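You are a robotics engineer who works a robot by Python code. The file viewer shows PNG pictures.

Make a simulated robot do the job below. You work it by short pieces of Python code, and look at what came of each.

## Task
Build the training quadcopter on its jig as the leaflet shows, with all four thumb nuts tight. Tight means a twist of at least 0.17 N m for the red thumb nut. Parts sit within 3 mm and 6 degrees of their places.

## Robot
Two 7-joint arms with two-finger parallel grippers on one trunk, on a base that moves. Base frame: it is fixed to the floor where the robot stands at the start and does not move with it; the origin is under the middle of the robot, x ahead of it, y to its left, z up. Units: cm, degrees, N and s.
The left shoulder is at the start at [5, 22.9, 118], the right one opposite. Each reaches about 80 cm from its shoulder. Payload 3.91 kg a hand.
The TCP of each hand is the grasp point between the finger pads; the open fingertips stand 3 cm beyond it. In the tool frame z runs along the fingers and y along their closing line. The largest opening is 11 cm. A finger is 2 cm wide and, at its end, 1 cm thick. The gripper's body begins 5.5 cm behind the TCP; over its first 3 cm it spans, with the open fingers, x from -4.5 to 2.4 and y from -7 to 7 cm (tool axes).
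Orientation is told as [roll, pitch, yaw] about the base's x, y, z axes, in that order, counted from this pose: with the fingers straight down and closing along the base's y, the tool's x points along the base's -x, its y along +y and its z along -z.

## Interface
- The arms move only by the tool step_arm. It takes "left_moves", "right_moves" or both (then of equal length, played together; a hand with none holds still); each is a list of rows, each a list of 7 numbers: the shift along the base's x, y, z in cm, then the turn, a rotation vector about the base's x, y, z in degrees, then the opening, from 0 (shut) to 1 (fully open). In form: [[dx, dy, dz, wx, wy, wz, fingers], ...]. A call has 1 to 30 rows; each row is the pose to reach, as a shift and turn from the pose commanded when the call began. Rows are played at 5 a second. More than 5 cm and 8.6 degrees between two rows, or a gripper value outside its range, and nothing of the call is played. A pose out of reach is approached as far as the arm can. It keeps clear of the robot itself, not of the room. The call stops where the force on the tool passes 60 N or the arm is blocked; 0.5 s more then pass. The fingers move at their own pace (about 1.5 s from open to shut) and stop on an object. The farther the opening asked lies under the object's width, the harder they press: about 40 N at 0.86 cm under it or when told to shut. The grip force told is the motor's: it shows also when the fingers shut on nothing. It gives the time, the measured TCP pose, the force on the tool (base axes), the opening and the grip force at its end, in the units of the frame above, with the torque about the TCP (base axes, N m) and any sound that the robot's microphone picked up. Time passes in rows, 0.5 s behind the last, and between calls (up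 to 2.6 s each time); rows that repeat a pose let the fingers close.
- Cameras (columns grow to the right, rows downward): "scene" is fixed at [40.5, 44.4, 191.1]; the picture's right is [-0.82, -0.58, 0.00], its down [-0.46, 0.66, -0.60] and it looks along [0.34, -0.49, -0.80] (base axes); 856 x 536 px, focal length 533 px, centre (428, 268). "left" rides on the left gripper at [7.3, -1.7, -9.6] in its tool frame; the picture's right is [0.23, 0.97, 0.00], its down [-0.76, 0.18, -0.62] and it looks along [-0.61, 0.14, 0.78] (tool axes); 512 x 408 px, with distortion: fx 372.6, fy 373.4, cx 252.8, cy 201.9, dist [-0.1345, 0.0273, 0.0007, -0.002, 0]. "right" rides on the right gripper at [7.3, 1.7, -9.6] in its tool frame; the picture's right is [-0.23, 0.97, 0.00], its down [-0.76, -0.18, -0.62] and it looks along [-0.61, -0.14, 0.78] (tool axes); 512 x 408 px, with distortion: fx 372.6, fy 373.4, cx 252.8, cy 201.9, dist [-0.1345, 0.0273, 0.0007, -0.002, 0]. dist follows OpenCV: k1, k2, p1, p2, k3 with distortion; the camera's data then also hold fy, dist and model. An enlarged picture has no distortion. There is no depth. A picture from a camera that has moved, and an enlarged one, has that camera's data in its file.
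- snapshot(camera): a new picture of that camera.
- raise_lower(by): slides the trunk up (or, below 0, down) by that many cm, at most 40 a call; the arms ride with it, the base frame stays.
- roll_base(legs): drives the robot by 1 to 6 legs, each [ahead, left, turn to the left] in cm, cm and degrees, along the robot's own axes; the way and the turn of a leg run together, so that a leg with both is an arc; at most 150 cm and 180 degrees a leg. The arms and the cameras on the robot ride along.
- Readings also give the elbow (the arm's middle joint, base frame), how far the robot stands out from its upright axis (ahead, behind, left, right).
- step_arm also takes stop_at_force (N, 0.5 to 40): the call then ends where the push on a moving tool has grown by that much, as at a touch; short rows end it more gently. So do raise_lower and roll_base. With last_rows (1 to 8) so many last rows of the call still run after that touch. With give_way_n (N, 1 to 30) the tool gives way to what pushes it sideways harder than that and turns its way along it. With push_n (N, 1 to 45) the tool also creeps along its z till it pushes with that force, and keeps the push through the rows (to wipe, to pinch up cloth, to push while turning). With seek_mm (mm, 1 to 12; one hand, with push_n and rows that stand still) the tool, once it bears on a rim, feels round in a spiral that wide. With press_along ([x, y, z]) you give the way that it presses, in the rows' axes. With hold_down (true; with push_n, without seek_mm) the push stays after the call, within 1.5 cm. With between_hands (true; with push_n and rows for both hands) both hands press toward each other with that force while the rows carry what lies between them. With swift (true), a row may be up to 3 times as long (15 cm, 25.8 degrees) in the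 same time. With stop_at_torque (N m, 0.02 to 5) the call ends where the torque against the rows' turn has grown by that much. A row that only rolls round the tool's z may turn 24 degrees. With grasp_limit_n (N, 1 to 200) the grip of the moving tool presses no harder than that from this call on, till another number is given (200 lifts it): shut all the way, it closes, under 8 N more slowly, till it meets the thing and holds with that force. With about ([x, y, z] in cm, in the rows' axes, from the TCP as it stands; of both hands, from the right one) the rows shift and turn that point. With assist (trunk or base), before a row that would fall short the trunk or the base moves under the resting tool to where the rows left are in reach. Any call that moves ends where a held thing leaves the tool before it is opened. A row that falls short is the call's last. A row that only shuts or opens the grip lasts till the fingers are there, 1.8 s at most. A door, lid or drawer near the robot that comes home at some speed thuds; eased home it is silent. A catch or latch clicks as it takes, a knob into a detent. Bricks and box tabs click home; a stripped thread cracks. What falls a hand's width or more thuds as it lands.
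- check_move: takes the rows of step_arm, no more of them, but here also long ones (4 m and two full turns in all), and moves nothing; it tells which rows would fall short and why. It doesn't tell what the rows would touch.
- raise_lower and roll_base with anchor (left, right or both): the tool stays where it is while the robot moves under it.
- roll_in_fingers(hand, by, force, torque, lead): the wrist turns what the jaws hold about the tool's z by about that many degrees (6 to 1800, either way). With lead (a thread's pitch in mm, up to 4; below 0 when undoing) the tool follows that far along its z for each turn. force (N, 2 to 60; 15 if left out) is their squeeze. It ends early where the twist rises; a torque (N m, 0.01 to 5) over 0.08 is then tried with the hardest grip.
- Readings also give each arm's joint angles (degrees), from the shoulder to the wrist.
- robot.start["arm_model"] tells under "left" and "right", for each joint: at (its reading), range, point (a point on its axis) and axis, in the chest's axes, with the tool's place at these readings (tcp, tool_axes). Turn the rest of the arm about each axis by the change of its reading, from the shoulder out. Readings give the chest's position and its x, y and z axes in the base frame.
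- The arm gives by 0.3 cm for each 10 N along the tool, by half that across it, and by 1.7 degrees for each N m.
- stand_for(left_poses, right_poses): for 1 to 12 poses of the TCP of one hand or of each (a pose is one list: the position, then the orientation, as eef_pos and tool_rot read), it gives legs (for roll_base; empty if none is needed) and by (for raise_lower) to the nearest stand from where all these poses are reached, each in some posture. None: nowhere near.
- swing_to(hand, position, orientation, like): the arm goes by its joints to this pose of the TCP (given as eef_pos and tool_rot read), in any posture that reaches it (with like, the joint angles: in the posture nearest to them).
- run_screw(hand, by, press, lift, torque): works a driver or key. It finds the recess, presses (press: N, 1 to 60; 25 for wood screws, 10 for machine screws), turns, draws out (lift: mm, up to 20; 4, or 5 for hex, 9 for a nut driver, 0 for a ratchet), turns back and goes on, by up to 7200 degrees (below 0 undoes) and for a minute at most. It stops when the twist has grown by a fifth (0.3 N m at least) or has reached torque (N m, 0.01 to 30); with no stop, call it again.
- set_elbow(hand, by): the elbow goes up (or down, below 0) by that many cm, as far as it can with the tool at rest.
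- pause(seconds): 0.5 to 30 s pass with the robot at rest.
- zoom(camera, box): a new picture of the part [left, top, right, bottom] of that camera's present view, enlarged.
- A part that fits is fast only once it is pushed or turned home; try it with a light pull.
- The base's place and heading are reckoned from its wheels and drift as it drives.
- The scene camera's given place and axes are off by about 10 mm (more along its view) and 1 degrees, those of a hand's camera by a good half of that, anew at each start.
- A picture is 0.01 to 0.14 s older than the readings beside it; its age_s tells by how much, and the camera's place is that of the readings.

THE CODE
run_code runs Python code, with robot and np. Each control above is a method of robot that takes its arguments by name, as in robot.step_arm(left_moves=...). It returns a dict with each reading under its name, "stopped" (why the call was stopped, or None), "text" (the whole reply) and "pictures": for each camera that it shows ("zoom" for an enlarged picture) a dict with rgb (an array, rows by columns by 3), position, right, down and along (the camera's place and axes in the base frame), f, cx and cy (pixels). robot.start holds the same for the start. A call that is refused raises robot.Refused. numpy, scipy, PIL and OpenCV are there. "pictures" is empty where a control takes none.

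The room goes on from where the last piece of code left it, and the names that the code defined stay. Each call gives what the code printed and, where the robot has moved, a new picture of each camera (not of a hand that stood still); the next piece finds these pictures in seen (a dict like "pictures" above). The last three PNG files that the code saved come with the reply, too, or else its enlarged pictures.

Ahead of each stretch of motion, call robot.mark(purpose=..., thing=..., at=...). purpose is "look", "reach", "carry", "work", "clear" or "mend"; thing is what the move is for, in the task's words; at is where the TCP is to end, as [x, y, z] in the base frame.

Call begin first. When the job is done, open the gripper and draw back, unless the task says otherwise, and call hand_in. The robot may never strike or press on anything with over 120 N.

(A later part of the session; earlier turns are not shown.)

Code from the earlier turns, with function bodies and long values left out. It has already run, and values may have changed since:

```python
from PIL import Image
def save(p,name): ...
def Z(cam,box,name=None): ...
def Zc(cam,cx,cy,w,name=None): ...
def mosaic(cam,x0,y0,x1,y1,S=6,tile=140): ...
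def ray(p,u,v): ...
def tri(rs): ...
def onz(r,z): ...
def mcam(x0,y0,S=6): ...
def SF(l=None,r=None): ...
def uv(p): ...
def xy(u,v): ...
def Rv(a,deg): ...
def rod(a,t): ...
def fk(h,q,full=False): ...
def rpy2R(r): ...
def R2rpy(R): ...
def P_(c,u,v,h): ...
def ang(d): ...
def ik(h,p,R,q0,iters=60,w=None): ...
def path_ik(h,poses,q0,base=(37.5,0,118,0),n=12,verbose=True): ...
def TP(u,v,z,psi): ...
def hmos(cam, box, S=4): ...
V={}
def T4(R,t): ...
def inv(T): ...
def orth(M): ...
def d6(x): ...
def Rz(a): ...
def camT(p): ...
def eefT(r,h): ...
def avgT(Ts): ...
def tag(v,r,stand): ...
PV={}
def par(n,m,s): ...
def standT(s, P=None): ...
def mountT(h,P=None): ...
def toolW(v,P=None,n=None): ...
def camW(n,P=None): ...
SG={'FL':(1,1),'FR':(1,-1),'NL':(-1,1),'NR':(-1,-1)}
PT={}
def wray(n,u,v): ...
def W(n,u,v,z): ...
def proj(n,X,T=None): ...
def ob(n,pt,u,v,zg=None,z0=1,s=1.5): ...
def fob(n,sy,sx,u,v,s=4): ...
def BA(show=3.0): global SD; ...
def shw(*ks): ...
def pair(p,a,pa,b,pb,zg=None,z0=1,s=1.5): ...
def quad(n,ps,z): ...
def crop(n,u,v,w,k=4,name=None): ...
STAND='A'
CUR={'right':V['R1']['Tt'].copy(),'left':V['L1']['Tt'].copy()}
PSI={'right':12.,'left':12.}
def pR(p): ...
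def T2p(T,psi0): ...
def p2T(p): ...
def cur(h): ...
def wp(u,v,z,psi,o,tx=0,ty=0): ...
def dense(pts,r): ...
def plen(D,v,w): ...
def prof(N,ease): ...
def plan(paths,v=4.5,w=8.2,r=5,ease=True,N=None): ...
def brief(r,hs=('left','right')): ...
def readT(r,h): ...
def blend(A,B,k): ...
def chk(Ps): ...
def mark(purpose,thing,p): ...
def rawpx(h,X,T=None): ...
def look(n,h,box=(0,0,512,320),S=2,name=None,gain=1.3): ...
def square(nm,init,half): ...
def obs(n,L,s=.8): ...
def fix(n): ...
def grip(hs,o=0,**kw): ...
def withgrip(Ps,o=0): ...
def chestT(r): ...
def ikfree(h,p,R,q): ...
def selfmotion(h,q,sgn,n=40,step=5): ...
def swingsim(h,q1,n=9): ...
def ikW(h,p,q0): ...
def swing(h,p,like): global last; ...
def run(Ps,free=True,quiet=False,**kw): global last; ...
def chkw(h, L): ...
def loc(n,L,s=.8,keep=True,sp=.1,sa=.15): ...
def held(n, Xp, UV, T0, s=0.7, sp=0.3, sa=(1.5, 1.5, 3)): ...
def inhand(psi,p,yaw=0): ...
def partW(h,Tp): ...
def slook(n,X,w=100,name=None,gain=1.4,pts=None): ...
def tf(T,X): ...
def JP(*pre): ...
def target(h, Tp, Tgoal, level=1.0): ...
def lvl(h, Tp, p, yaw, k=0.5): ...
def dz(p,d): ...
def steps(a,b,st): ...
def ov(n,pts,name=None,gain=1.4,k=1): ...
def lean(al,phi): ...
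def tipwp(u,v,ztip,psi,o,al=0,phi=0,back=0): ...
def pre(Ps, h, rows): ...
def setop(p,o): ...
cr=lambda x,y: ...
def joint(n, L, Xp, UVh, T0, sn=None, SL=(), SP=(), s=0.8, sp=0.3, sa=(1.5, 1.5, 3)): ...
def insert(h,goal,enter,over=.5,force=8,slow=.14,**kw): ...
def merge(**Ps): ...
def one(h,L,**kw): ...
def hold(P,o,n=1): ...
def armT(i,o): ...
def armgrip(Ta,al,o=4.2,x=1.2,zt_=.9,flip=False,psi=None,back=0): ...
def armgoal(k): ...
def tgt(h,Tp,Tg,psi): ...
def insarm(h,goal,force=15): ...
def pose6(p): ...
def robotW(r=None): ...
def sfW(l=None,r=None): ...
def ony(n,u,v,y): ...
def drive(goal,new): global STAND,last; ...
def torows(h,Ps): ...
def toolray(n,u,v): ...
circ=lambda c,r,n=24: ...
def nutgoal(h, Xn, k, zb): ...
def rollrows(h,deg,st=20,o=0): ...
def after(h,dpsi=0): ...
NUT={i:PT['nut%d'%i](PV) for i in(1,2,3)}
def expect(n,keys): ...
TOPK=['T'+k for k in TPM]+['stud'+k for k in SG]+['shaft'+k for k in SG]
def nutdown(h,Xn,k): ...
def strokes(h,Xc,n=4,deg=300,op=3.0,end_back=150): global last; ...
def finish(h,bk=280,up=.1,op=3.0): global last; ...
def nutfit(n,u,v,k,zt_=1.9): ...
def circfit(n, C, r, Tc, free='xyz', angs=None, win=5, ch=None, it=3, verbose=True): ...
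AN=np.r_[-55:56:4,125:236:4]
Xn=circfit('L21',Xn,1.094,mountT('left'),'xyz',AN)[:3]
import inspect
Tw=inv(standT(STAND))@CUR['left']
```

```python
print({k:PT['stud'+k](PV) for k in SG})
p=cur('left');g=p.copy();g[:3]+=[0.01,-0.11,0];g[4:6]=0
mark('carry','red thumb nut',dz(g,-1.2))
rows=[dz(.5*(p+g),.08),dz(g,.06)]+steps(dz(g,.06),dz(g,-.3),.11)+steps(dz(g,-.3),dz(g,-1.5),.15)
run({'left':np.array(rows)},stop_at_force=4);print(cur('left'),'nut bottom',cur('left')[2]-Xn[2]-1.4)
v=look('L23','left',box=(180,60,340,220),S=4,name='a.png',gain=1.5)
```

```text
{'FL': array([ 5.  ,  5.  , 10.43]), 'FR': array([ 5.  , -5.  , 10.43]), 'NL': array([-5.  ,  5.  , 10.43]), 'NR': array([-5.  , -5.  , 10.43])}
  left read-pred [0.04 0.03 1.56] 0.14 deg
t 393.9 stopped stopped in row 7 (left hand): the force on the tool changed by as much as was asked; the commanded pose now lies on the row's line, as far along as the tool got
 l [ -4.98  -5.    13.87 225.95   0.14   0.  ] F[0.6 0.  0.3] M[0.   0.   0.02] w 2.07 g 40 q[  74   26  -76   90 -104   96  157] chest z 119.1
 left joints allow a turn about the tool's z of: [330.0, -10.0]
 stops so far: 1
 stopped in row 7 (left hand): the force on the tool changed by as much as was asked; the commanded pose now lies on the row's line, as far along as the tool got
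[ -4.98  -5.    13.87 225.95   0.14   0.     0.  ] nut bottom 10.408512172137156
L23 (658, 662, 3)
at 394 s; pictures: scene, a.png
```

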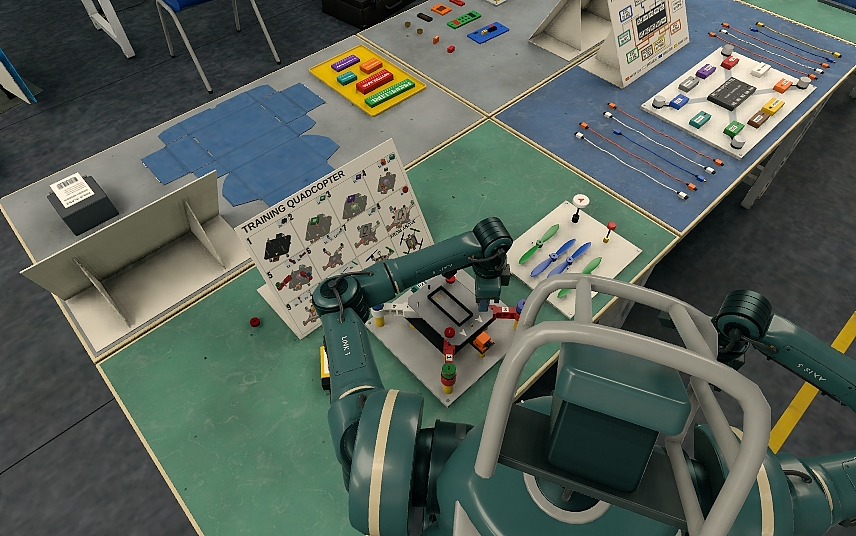

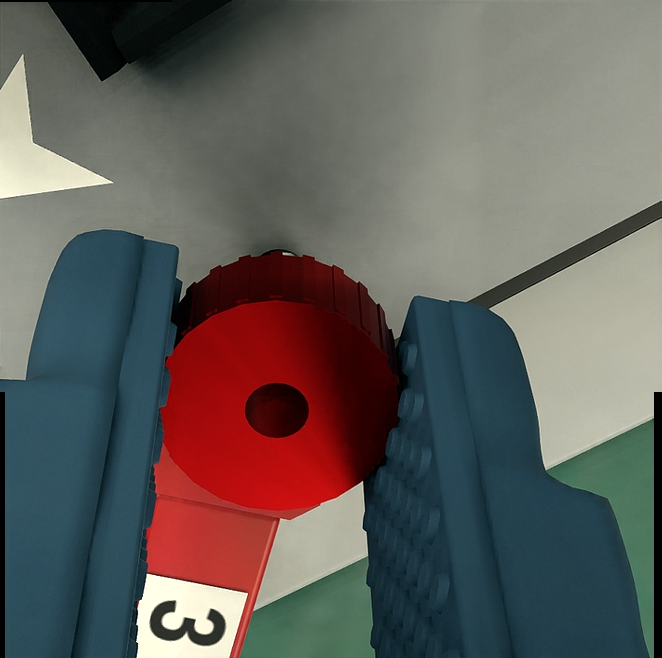

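```python
mark('work','red thumb nut',dz(cur('left'),-1.2))
f=np.r_[np.cumsum([16]+[23.9]*11),300]
last=robot.step_arm(left_moves=[[0,0,0,0,0,-float(a),0] for a in f],stop_at_torque=.12,push_n=4)
after('left',-300);print(last['text'][-600:]);print('nut bottom',cur('left')[2]-Xn[2]-1.4)
v=look('L24','left',box=(180,60,340,220),S=4,name='a.png',gain=1.5)
```

```text
t 397.8 stopped None
 l [ -4.93  -5.07  12.6  -74.05  -0.1   -0.03] F[ 1.1 -1.7  2.7] M[-0.02  0.19  0.  ] w 2.07 g 40 q[  83   27  -90   90  -96   86 -142] chest z 119.1
 left joints allow a turn about the tool's z of: [30.0, -320.0]
 stops so far: 1
 [30.13, -17.45, 103.98]
right_tool_rot: [0.1, 0.1, -161.8]
right_wrist_force: [0.3, -0.3, 0.7]
right_moment: [0.01, -0.04, 0.0]
right_width: 4.44
right_finger_force: 0.0
right_joint angles: [79.2, 75.7, -69.0, 136.5, -84.2, 99.1, -17.1]
right_elbow: [0.46, -16.2, 118.0]
left joints allow a turn about the tool's z of: [30.0, -320.0]
trunk travel left (down, up): [-41.0, 9.3]
robot x, y, heading: [38.35, 22.86, -59.7]
stands out: [53.4, 29.5, 41.1, 58.9]
chest position: [38.48, 22.91, 119.07]
chest axes: [[0.5051, -0.8631, 0.0], [0.8631, 0.5051, 0.0002], [-0.0001, -0.0001, 1.0]]
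stops so far: 1
nut bottom 9.13851217213716
L24 (658, 662, 3)
at 398 s; pictures: scene, left, a.png
```

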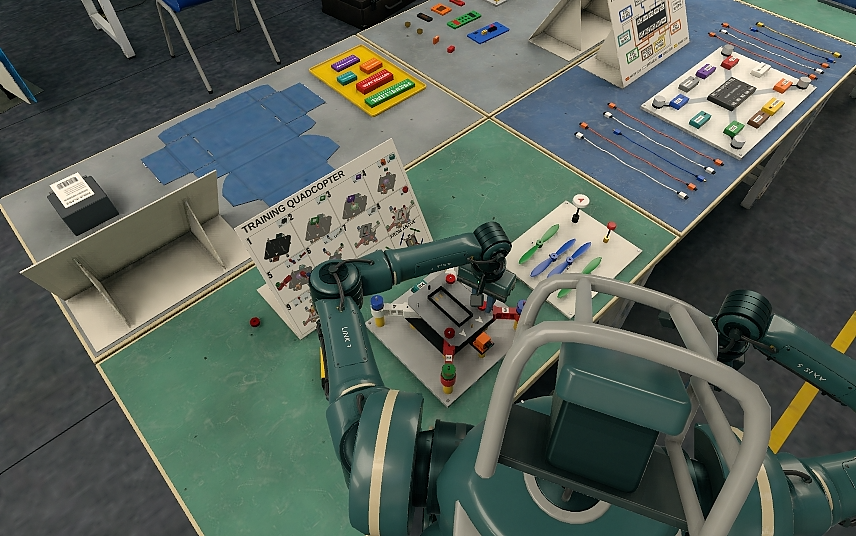

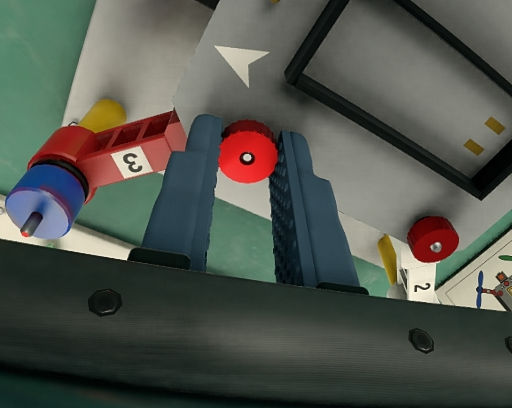

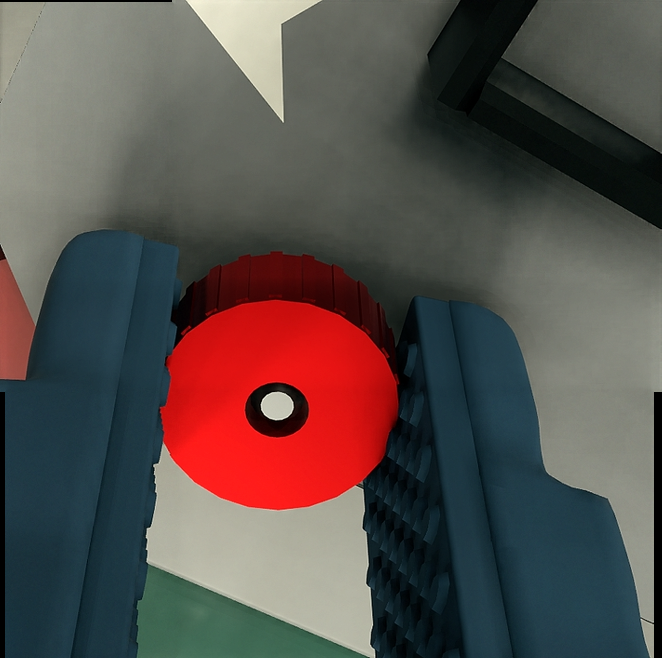

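```python
o=3/11;g=np.linspace(0,300,14)[1:]
mark('work','red thumb nut',cur('left'))
sh=np.array([.03,-.04,0])
last=robot.step_arm(left_moves=[[0,0,0,0,0,0,o]]+[[0,0,0,0,0,float(a),o] for a in g]+[[0,0,0,0,0,300.,o],[0,0,0,0,0,300.,0]],grasp_limit_n=20)
after('left',300)
strokes('left',np.zeros(3),n=3,end_back=0)
v=look('L25','left',box=(180,60,340,220),S=4,name='a.png',gain=1.5)
```

```text
t 402.0 stopped None
 l [ -5.04  -4.88  12.31 226.05   0.07   0.07] F[-0.3 -0.2 -0.9] M[-0.03 -0.03  0.02] w 2.10 g 17 q[  72   26  -75   90 -107   97  157] chest z 119.0
 left joints allow a turn about the tool's z of: [330.0, -20.0]
 stops so far: 1
0 None [71.15, -14.2, 94.16] [-1.7, -2.1, 5.3] [-0.01, 0.01, 0.01] 2.1 -141.8 []
1 None [71.26, -14.26, 93.89] [-0.8, 0.1, 0.2] [-0.02, 0.02, 0.0] 2.12 -141.5 []
2 stopped in row 6 (left hand): the torque grew by the amount asked; the commanded pose is now the measured one [71.23, -14.26, 93.88] [-0.7, -0.6, 0.4] [-0.01, 0.03, 0.0] 2.09 56.5 []
t 420.2 stopped stopped in row 6 (left hand): the torque grew by the amount asked; the commanded pose is now the measured one
 l [  -4.93   -4.87   12.   -235.15   -0.14    0.02] F[-0.6 -0.7  0.4] M[-0.01  0.03  0.  ] w 2.09 g 17 q[  75   27  -81   90 -103   92   56] chest z 118.9
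 left joints allow a turn about the tool's z of: [230.0, -120.0]
 stops so far: 1
 stopped in row 6 (left hand): the torque grew by the amount asked; the commanded pose is now the measured one
L25 (658, 662, 3)
at 420 s; pictures: scene, left, a.png
```

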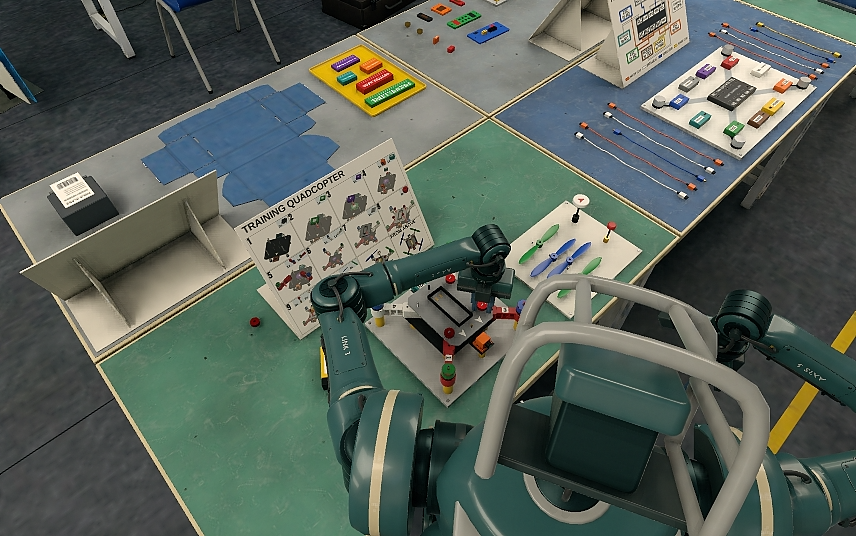

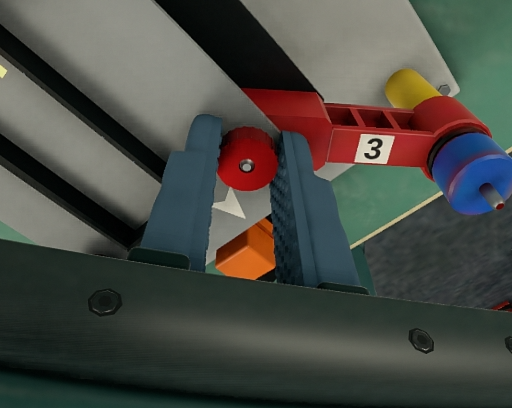

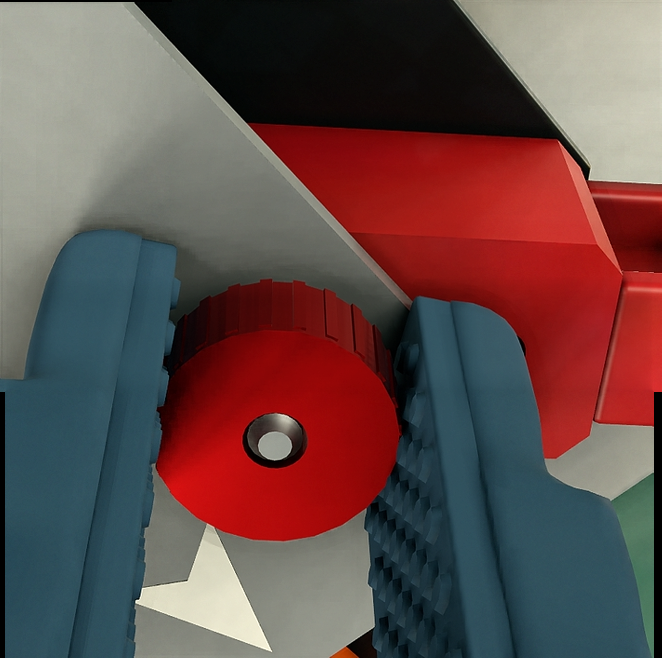

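```python
PSI['left']+=360;print(cur('left'))
o=3/11;g=np.linspace(0,100,6)[1:]
mark('work','red thumb nut',dz(cur('left'),.4))
last=robot.step_arm(left_moves=[[0,0,0,0,0,0,o],[0,0,.42,0,0,0,o]]+[[0,0,.42,0,0,float(a),o] for a in g]+[[0,0,.42,0,0,100.,0]],grasp_limit_n=20)
after('left',100)
f=np.r_[np.cumsum([16]+[23.9]*11),300]
last=robot.step_arm(left_moves=[[0,0,-.08*a/360,0,0,-float(a),0] for a in f],stop_at_torque=.12,grasp_limit_n=20)
j=last['left_joint angles'][6];after('left',j-157)
v=look('L26','left',box=(180,60,340,220),S=4,name='a.png',gain=1.5)
```

```text
[ -4.93  -4.87  12.   124.85  -0.14   0.02   0.  ]
t 423.1 stopped None
 l [ -4.86  -4.8   12.5  225.25  -0.07  -0.21] F[-1.   0.   0.4] M[ 0.01 -0.01 -0.02] w 2.12 g 18 q[  70   26  -73   90 -108   98  156] chest z 118.9
 left joints allow a turn about the tool's z of: [330.0, -20.0]
 stops so far: 1
t 426.2 stopped None
 l [ -4.99  -4.93  12.42 -75.15   0.22  -0.05] F[0.  0.5 0.1] M[0.   0.04 0.04] w 2.12 g 18 q[  82   27  -89   90  -97   88 -143] chest z 118.9
 left joints allow a turn about the tool's z of: [30.0, -320.0]
 stops so far: 1
L26 (658, 662, 3)
at 426 s; pictures: scene, left, a.png
```

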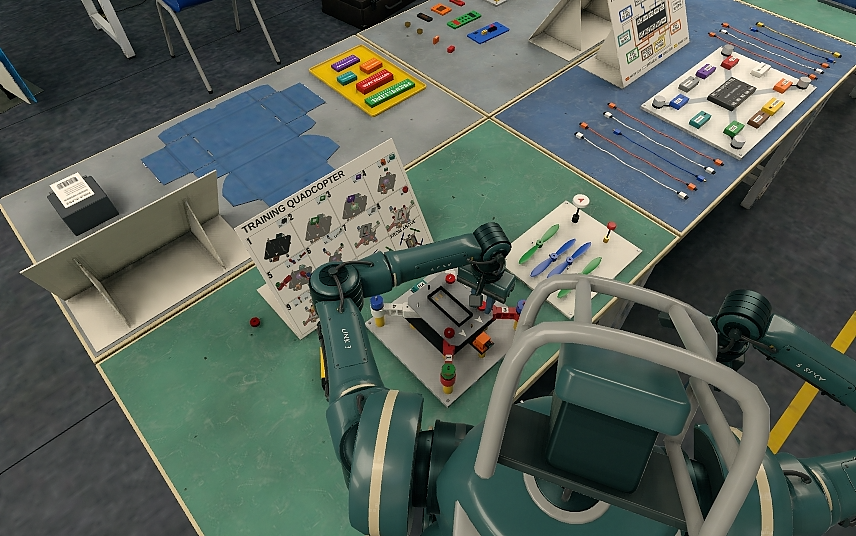

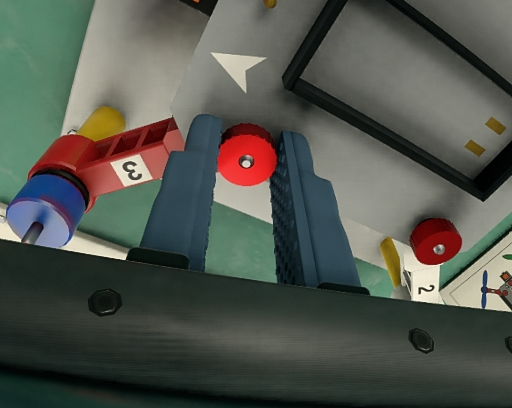

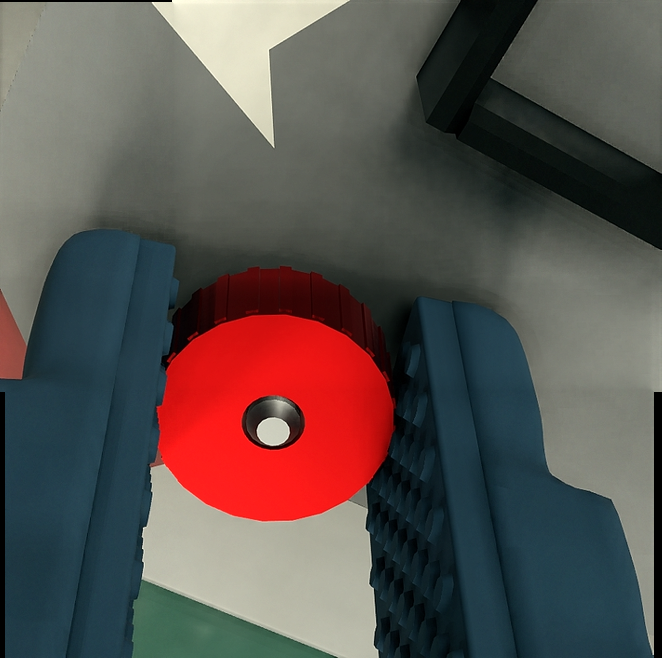

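```python
finish('left',bk=280,up=.05)
print([l for l in last['text'].split('\n')[:6]])
v=look('L27','left',box=(180,60,340,220),S=4,name='a.png',gain=1.5)
```

```text
t 462.4 stopped the twist at the wrist rose to the torque asked for
 l [-5.03 -4.88 12.4  78.25 -0.51  0.  ] F[-0.4  0.2  0.4] M[ 0.    0.01 -0.03] w 3.39 g 0 q[  76   27  -82   90 -102   92   10] chest z 119.0
 stops so far: 1
 fingers rolled: 303.0
 strokes: 5
 stopped: the twist at the wrist rose to the torque asked for
['t: 462.4', 'left_eef_pos: [71.13, -14.25, 94.28]', 'left_tool_rot: [-0.1, 0.5, 68.2]', 'left_wrist_force: [-0.4, 0.3, 0.4]', 'left_mean force: [-0.29, 0.1, 0.24]', 'left_moment: [0.0, 0.01, -0.03]']
L27 (658, 662, 3)
at 462 s; pictures: scene, left, a.png
```

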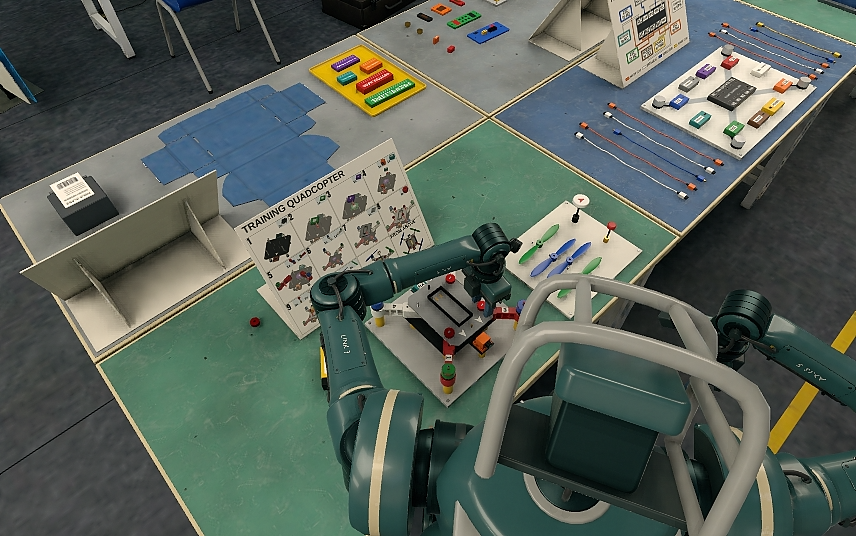

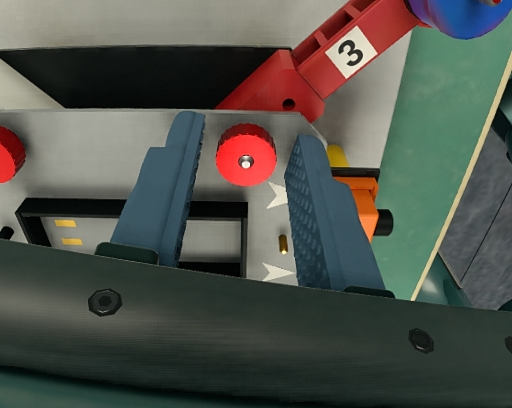

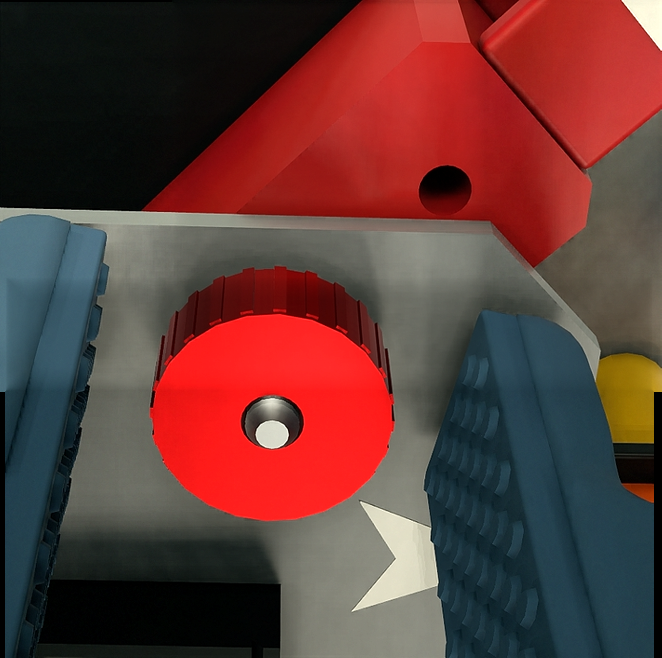

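```python
print(NUT, cur('left'))
```

```text
{1: array([31.77, 32.51,  1.4 ]), 2: array([31.17, 41.71,  1.4 ]), 3: array([33.27, 51.29,  1.4 ])} [-5.03 -4.88 12.4  78.25 -0.51  0.    3.39]
at 462 s; pictures: none, as the robot has not moved
```

```python
c=cur('left');pre=tipwp(31.77,32.6,.45,268,4.2,11,90,3.2)
L=[wp(c[0],c[1],15.5,c[3],3.4),wp(-2,1,19.5,100,3.6),wp(14,31,20,200,4.2),tipwp(29.5,36.5,.45,262,4.2,11,90,10),pre]
chkw('left',L+[tipwp(31.77,32.6,.45,268,4.2,11,90,0)])
P=plan({'left':L},r=4);print(np.round(P['left'],1))
```

```text
left 6 rows: every row is in reach
[[ -4.9  -4.6  14.5  79.3  -0.2   0.    3.4]
 [ -3.8  -2.6  17.1  86.8   0.    0.    3.5]
 [ -2.7  -0.4  18.5  94.7   0.    0.    3.6]
 [ -1.6   1.8  19.4 102.7   0.    0.    3.6]
 [ -0.3   4.2  19.6 110.6   0.    0.    3.7]
 [  1.    6.5  19.6 118.5   0.    0.    3.7]
 [  2.2   8.9  19.6 126.4   0.    0.    3.8]
 [  3.5  11.3  19.7 134.3   0.    0.    3.8]
 [  4.7  13.7  19.7 142.2   0.    0.    3.9]
 [  6.   16.   19.8 150.1   0.    0.    3.9]
 [  7.3  18.4  19.8 158.    0.    0.    3.9]
 [  8.5  20.8  19.8 165.9   0.    0.    4. ]
 [  9.8  23.1  19.9 173.8   0.    0.    4. ]
 [ 11.1  25.5  19.9 181.7   0.    0.    4.1]
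 [ 12.3  27.9  19.9 189.6   0.    0.    4.1]
 [ 13.7  30.1  19.9 197.5  -0.2   0.    4.2]
 [ 15.4  31.7  19.4 205.4  -1.    0.    4.2]
 [ 17.3  32.7  18.6 213.2  -2.3   0.    4.2]
 [ 19.2  33.7  17.7 221.   -3.7   0.    4.2]
 [ 21.2  34.7  16.9 228.7  -5.1   0.    4.2]
 [ 23.1  35.7  16.  236.5  -6.5   0.    4.2]
 [ 25.1  36.7  15.1 244.3  -7.9   0.    4.2]
 [ 27.   37.7  14.3 252.1  -9.2   0.    4.2]
 [ 29.   38.2  12.9 259.9 -10.5   0.    4.2]
 [ 30.7  36.2   9.7 265.2 -11.    0.    4.2]
 [ 31.4  34.6   7.5 267.1 -11.    0.    4.2]
 [ 31.8  33.8   6.5 268.  -11.    0.    4.2]]
at 462 s; pictures: scene
```

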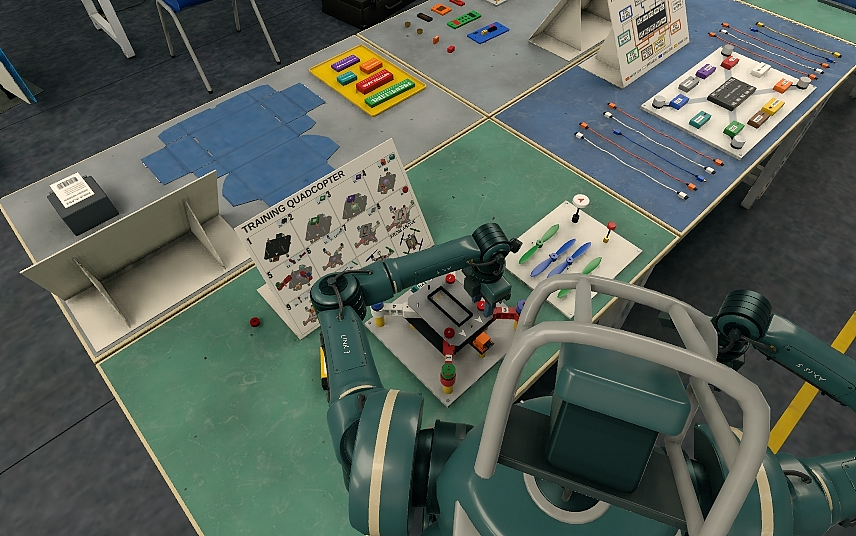

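```python
mark('reach','red thumb nut',tipwp(31.77,32.6,.45,268,4.2,11,90,0))
run(P,grasp_limit_n=200)
v=look('L28','left',S=2.5,name='a.png',gain=1.3)
expect('L28',['spL0','spL1']);print(proj('L28',np.array([31.77,32.51,1.4])))
```

```text
left read-pred [ 0.07 -0.19  0.06] 0.37 deg
t 468.2 stopped None
 l [ 31.84  33.59   6.6  268.27 -11.2    0.14] F[-0.6  0.2  0.4] M[ 0.   -0.02  0.01] w 4.19 g 0 q[ 63  75 -78  54 -76  70 113] chest z 119.1
 left joints allow a turn about the tool's z of: [280.0, -60.0]
 stops so far: 1
L28 (899, 1430, 3)
[('spL0', 607, 184)]
[682.98 369.13]
at 468 s; pictures: scene, left, a.png
```

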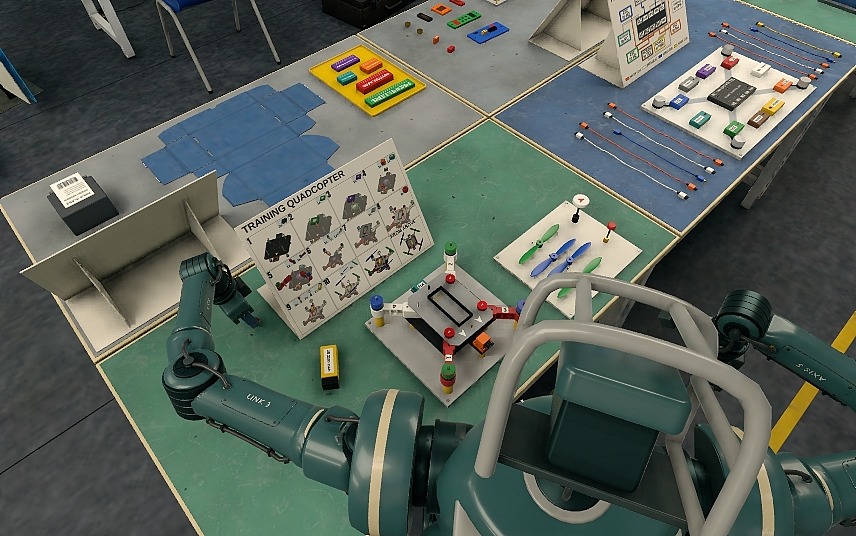

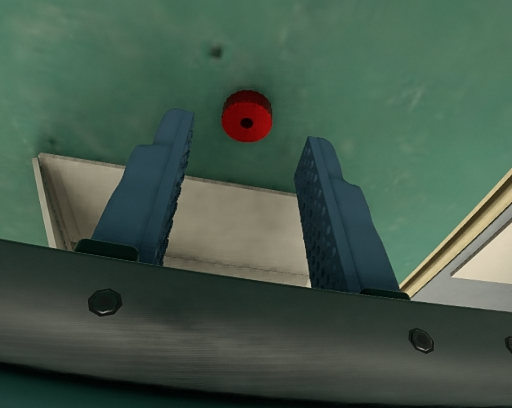

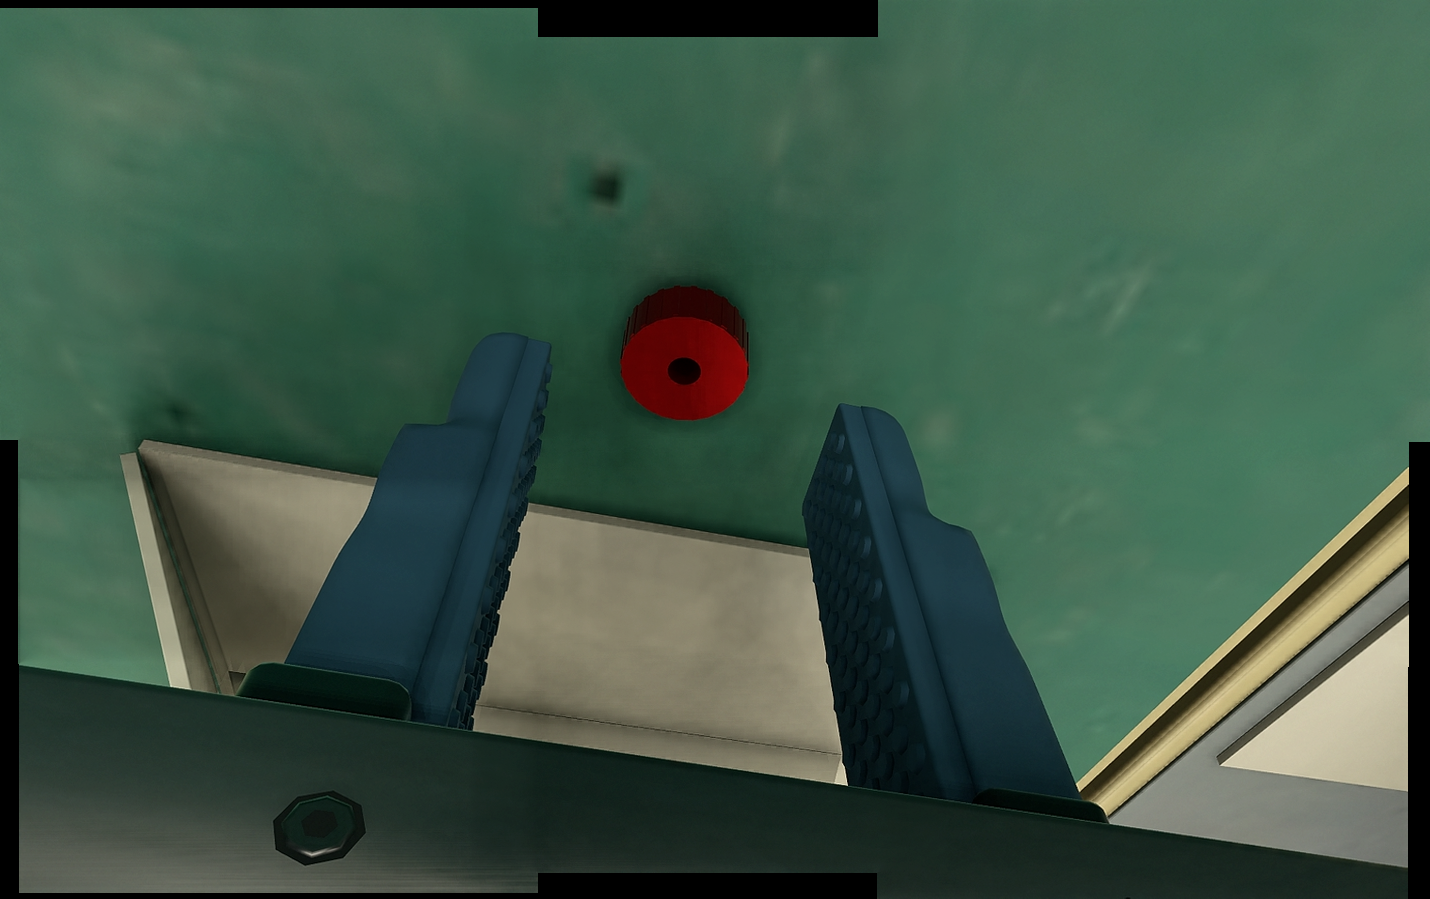

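```python
fix('L28');Xw=W('L28',684,370.5,1.4);print(Xw)
x=circfit('L28',Xw,1.094,camW('L28'),free='xyz');
slook('s1',[10,26,1.5],70,'b.png')
g=tipwp(Xw[0],Xw[1]-.06,.48,268,4.2,11,90,0)
mark('reach','red thumb nut',g)
P=one('left',[g],v=1.3);P=hold(P,0)
run({'left':P})
v=look('L29','left',box=(180,60,340,220),S=4,name='a.png',gain=1.5)
```

```text
fix left [ 31.81  33.66   6.61 268.19 -11.12   0.09   4.2 ]
[31.79 32.49  1.4 ]
L28 [31.791, 32.479, 1.402, 1.094] n 72 med 0.24
  left read-pred [ 0.09  0.04 -0.13] 0.26 deg
t 470.3 stopped None
 l [ 31.88  33.04   3.3  267.78 -10.9    0.13] F[-0.1  1.3 -0.1] M[-0.02  0.01  0.02] w 2.08 g 40 q[ 60  71 -79  50 -75  66 111] chest z 119.1
 left joints allow a turn about the tool's z of: [280.0, -60.0]
 stops so far: 1
L29 (658, 662, 3)
at 470 s; pictures: scene, left, b.png, a.png
```

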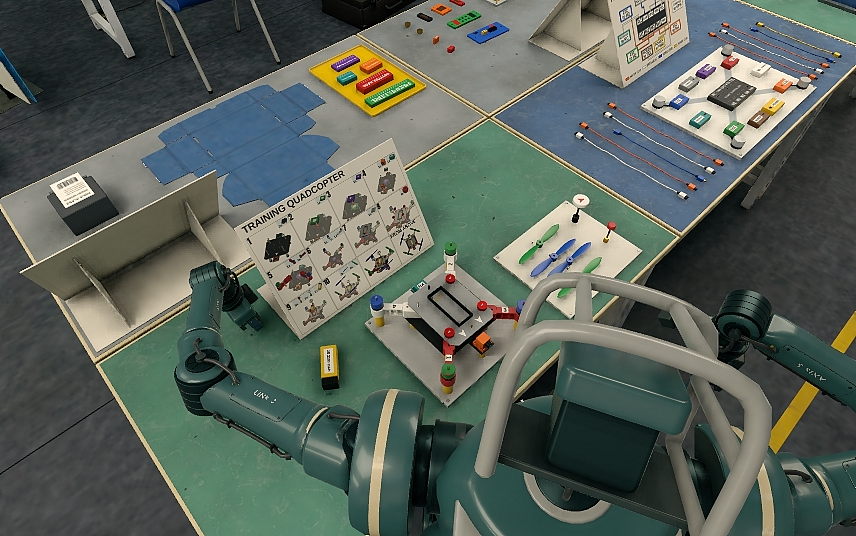

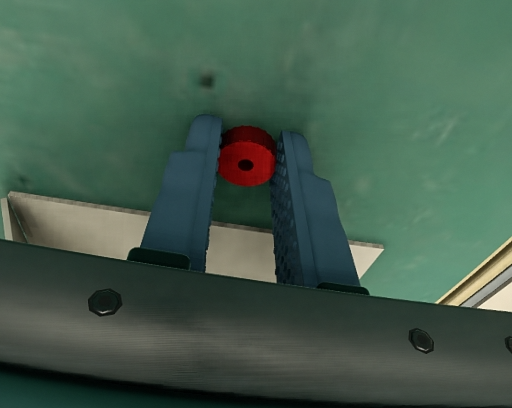

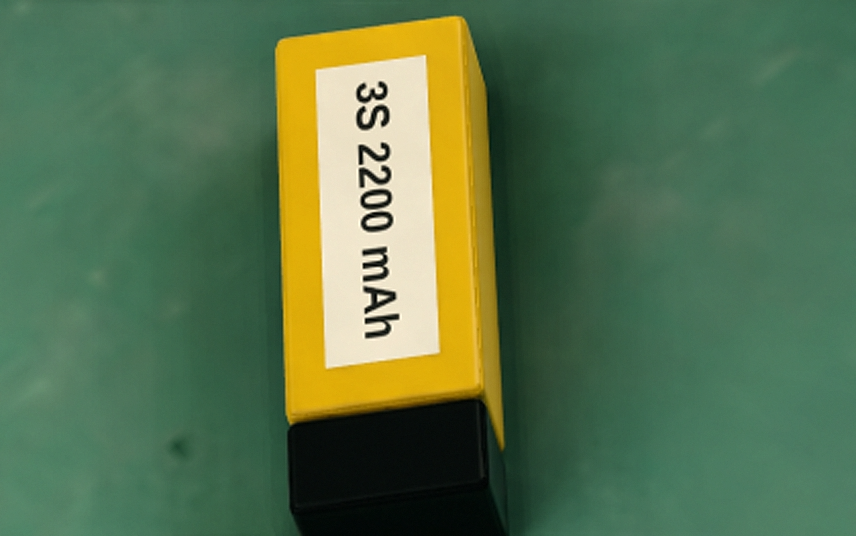

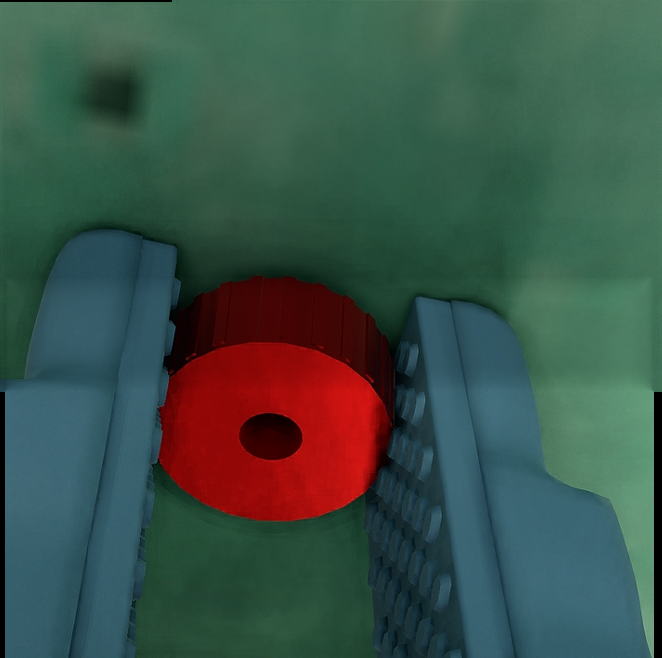

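```python
Xw=W('L29',271,437,1.4);x=circfit('L29',Xw,1.094,camW('L29'),free='xyz',angs=np.r_[50:131:4,230:311:4]);x2=circfit('L29',x[:3],.3,camW('L29'),free='xyr')
Tw=toolW(V['L29'],None,'L29');TpN=inv(Tw)@T4(Rz(0),[x2[0],x2[1],x[2]]);print(Xw,TpN)
c=cur('left');dpsi=246-c[3]
def nutT(zb): return tgt('left',TpN,T4(Rz(dpsi),[5,5,zb+1.4]),246)
g=nutT(11.5);print(g)
a=c.copy();a[:3]-=pR(c)[:,2]*4;a[6]=0
b=wp(25,35,14,265,0,c[4],c[5]);d=g.copy();d[:3]=[12,14,19.];d[3]=251
L=[a,b,d,dz(g,2.2),g];chkw('left',L+[nutT(9.1)])
P=plan({'left':L},r=4);print(np.round(P['left'],1))
```

```text
L29 [31.816, 32.508, 1.491, 1.094] n 42 med 0.51
L29 [31.819, 32.51, 1.491, 0.287] n 72 med 0.24
[31.84 32.42  1.4 ] [[ 0.04  0.98 -0.19 -0.16]
 [ 1.   -0.04  0.01 -0.02]
 [-0.   -0.19 -0.98  1.92]
 [ 0.    0.    0.    1.  ]]
[  5.22   5.47  14.76 245.9  -10.13   4.16   0.  ]
left 6 rows: every row is in reach
[[ 31.6  33.4   5.6 267.9 -11.    0.    0. ]
 [ 29.7  34.1   9.3 267.1 -11.    0.    0. ]
 [ 26.6  34.5  12.4 265.6 -11.    0.    0. ]
 [ 23.5  32.5  14.5 263.4 -10.9   0.5   0. ]
 [ 21.2  28.9  15.4 261.  -10.7   1.2   0. ]
 [ 19.   25.3  16.3 258.5 -10.6   1.9   0. ]
 [ 16.7  21.7  17.2 256.1 -10.4   2.6   0. ]
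 [ 14.5  18.   18.  253.7 -10.3   3.4   0. ]
 [ 12.2  14.4  18.6 251.3 -10.2   4.    0. ]
 [  9.6  10.9  18.3 249.2 -10.1   4.2   0. ]
 [  6.9   7.6  17.4 247.2 -10.1   4.2   0. ]
 [  5.4   5.7  16.  246.  -10.1   4.2   0. ]
 [  5.2   5.5  14.8 245.9 -10.1   4.2   0. ]]
at 470 s; pictures: scene
```

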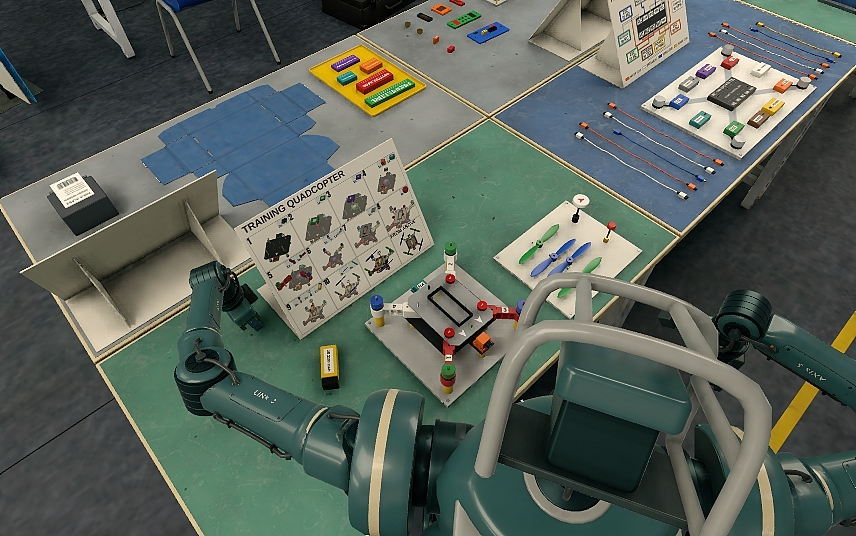

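```python
mark('carry','red thumb nut',nutT(9.2))
run(P)
v=look('L30','left',S=2.5,name='a.png',gain=1.4)
expect('L30',TOPK+['bbFL','bbFR','bbNR']) if isinstance(TOPK,list) else print(TOPK)
```

```text
left read-pred [ 0.13  0.06 -0.12] 0.31 deg
t 473.4 stopped None
 l [  5.35   5.53  14.64 245.59 -10.09   4.15] F[-0.1 -0.1 -0.5] M[0.   0.01 0.01] w 2.08 g 40 q[ 74  56 -76 103 -96  82 161] chest z 119.1
 left joints allow a turn about the tool's z of: [330.0, -10.0]
 stops so far: 1
L30 (899, 1430, 3)
[('Tc0', 690, 504), ('Tc1', 694, 517), ('Tc2', 648, 522), ('Tc3', 643, 509), ('Tc4', 701, 542), ('Tc5', 704, 555), ('Tc6', 660, 559), ('Tc7', 656, 547), ('TtL', 136, 511), ('TtR', 260, 648), ('TwLo', 190, 476), ('TwRo', 339, 659), ('TwLi', 231, 526), ('TwRi', 310, 623), ('TnL', 192, 504), ('TnR', 309, 643), ('ThFL', 693, 327), ('ThFR', 771, 661), ('ThNL', 178, 403), ('ThNR', 402, 694), ('studFL', 685, 379), ('studFR', 772, 711), ('studNL', 142, 459), ('studNR', 389, 744), ('shaftFR', 1044, 871), ('bbFL', 850, 750)]
at 473 s; pictures: scene, left, a.png
```

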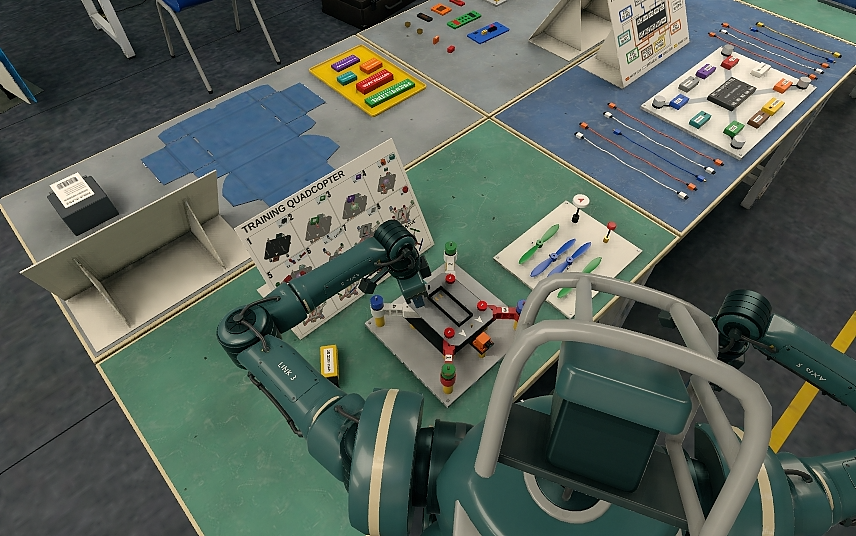

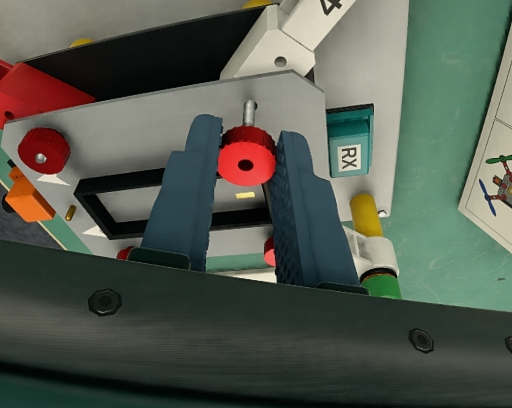

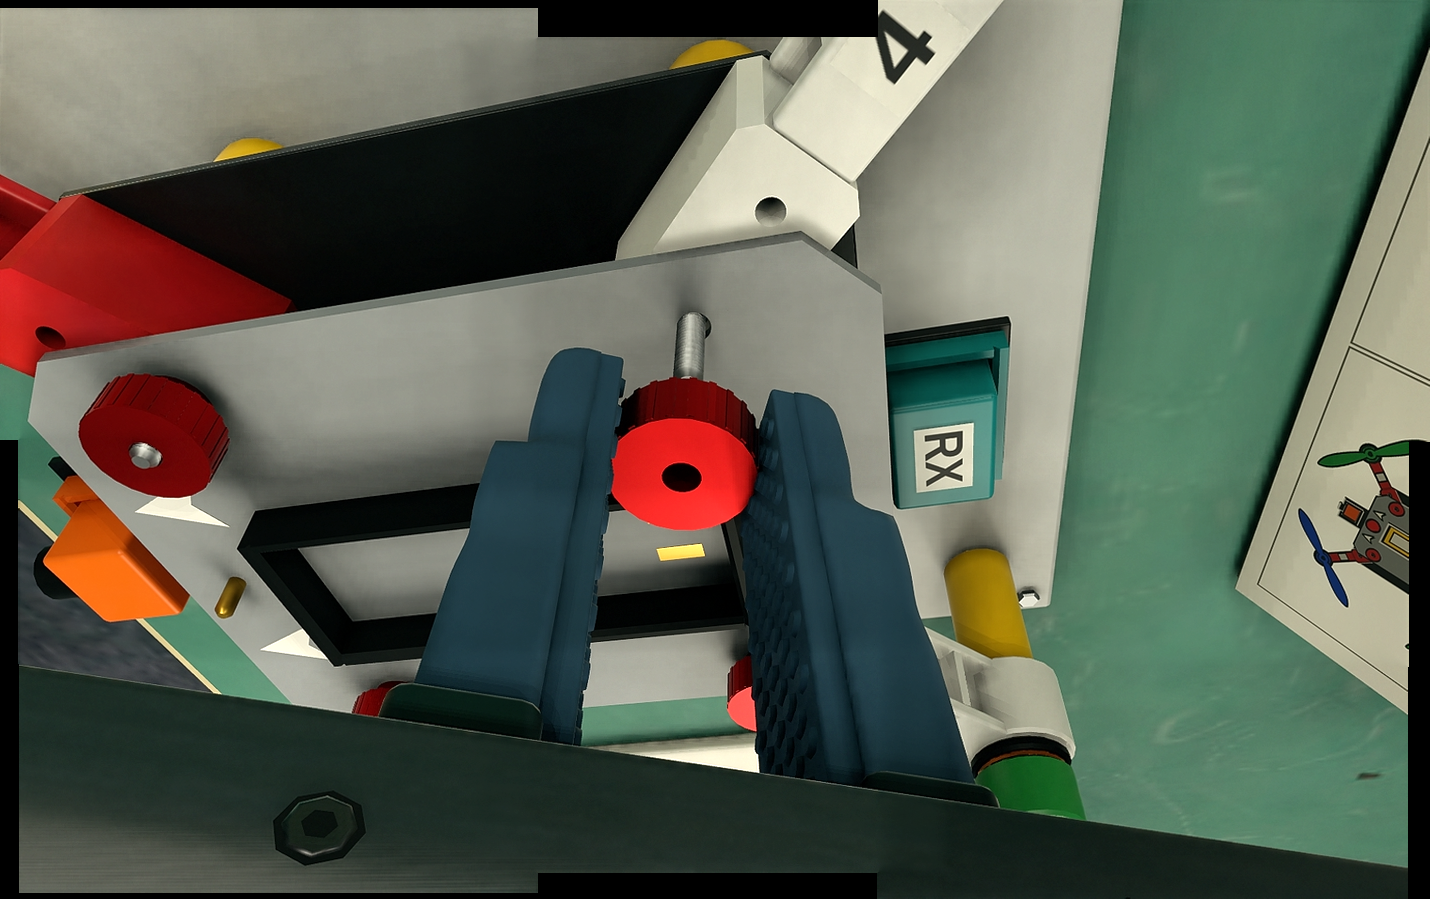

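```python
print([k for k in PT if k.startswith(('bolt','rxp','pin','sb'))]);expect('L30',[k for k in PT if k.startswith(('bolt','rxp','pin','sb'))])
loc('L30',[('Tc4',703,543),('Tc5',705,556),('Tc6',660,560),('Tc7',657,548),('TtL',135,511),('TtR',261,650),('TwLi',230,527),('TnL',191,505),('studNL',143,459)],keep=False)
T=partW('left',TpN)
im=ov('L30',list(tf(T,circ([0,0,0],1.094)))+list(tf(T,circ([0,0,-1.4],1.094)))+circ([5,5,8.89],.25,8)+circ([5,5,10.2],.25,8),k=3,gain=1.5);Image.fromarray(im[280*3:560*3,560*3:820*3]).save('a.png')
expect('L30',[k for k in PT if k.startswith(('bolt','rxp','pin','sb'))])
```

```text
['boltFL', 'boltFR', 'boltNL', 'boltNR', 'pinFL', 'pinFR', 'pinNL', 'pinNR', 'pinbFL', 'pinbFR', 'pinbNL', 'pinbNR', 'rxp0', 'rxp1', 'rxp2', 'rxp3', 'sbNL', 'sbFL', 'sbNR', 'pinF']
[('boltFR', 1027, 595), ('boltNR', 349, 663), ('pinFL', 572, 457), ('pinFR', 617, 570), ('pinNL', 412, 479), ('pinNR', 475, 586), ('pinbFL', 584, 389), ('pinbFR', 625, 502), ('pinbNL', 435, 411), ('pinbNR', 491, 519), ('rxp0', 970, 415), ('rxp1', 970, 479), ('rxp2', 914, 486), ('rxp3', 910, 424), ('sbNL', 176, 404), ('sbFL', 688, 324), ('sbNR', 403, 694), ('pinF', 222, 616)]
L30 dv [-0.02 -0.02  0.04 -0.03  0.08 -0.01] res [[-1.1, 0.2], [0.3, -0.5], [1.0, 0.3], [-0.0, 0.2], [0.4, 0.9], [-0.8, -0.7], [0.4, -0.4], [0.6, -0.3], [-0.8, 0.2]]
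fix left [  5.23   5.49  14.63 245.74 -10.06   4.09   0.  ]
part at [ 5.02  5.03 12.77] rpy [  0.1   -0.07 -22.15]
[('boltFR', 1027, 596), ('boltNR', 349, 665), ('pinFL', 573, 458), ('pinFR', 618, 571), ('pinNL', 412, 480), ('pinNR', 475, 587), ('pinbFL', 585, 390), ('pinbFR', 626, 503), ('pinbNL', 435, 412), ('pinbNR', 492, 520), ('rxp0', 971, 415), ('rxp1', 971, 480), ('rxp2', 915, 487), ('rxp3', 912, 424), ('sbNL', 176, 405), ('sbFL', 690, 324), ('sbNR', 403, 695), ('pinF', 222, 617)]
at 473 s; pictures: a.png
```

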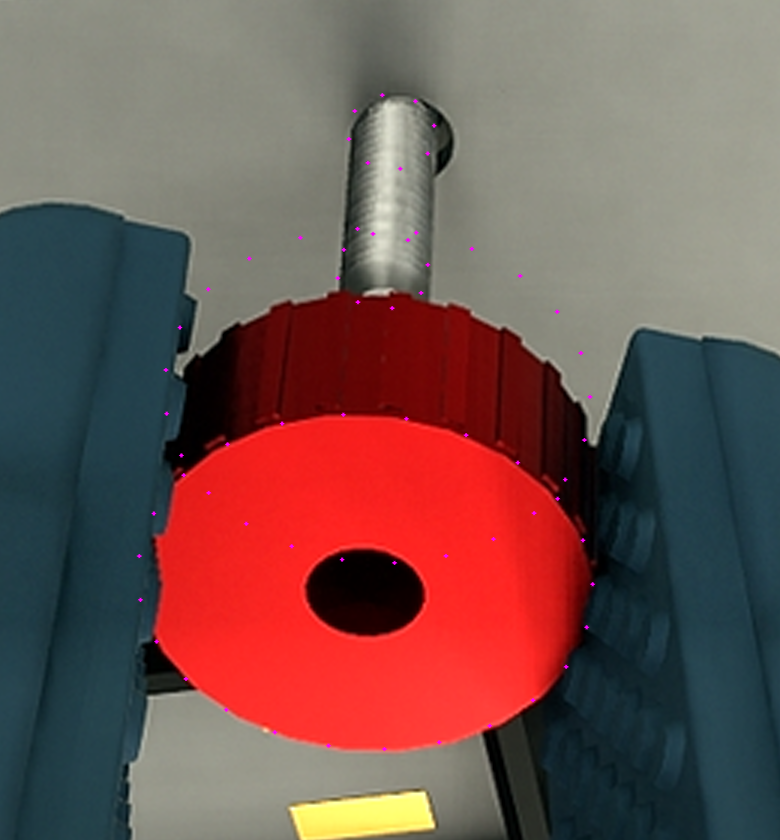

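```python
v=look('L31','left',box=(200,90,300,200),S=6)
V['L31']['Tt']=V['L30']['Tt'];PV['dvL31']=PV['dvL30']
x=circfit('L31',T[:3,3],1.094,camW('L31'),free='xyz',angs=np.r_[20:112:3,195:345:3],win=8);x2=circfit('L31',x[:3],.29,camW('L31'),free='xyr')
Tw=toolW(V['L31'],None,'L31');TpN=inv(Tw)@T4(Rz(dpsi),[(x[0]+x2[0])/2,(x[1]+x2[1])/2,x[2]]);print(TpN[:3,3])
goal=nutT(10.5);goal[:2]+=[.015,-.005];print(goal,cur('left'))
```

```text
L31 (671, 612, 3)
L31 [5.017, 4.984, 12.736, 1.094] n 75 med 0.52
L31 [5.009, 4.99, 12.736, 0.288] n 72 med 0.24
[-0.19 -0.01  1.96]
[  5.24   5.5   13.79 245.74 -10.06   4.09   0.  ] [  5.23   5.49  14.63 245.74 -10.06   4.09   0.  ]
at 473 s; pictures: 814_zoom.png, 815_zoom.png, 816_zoom.png
```

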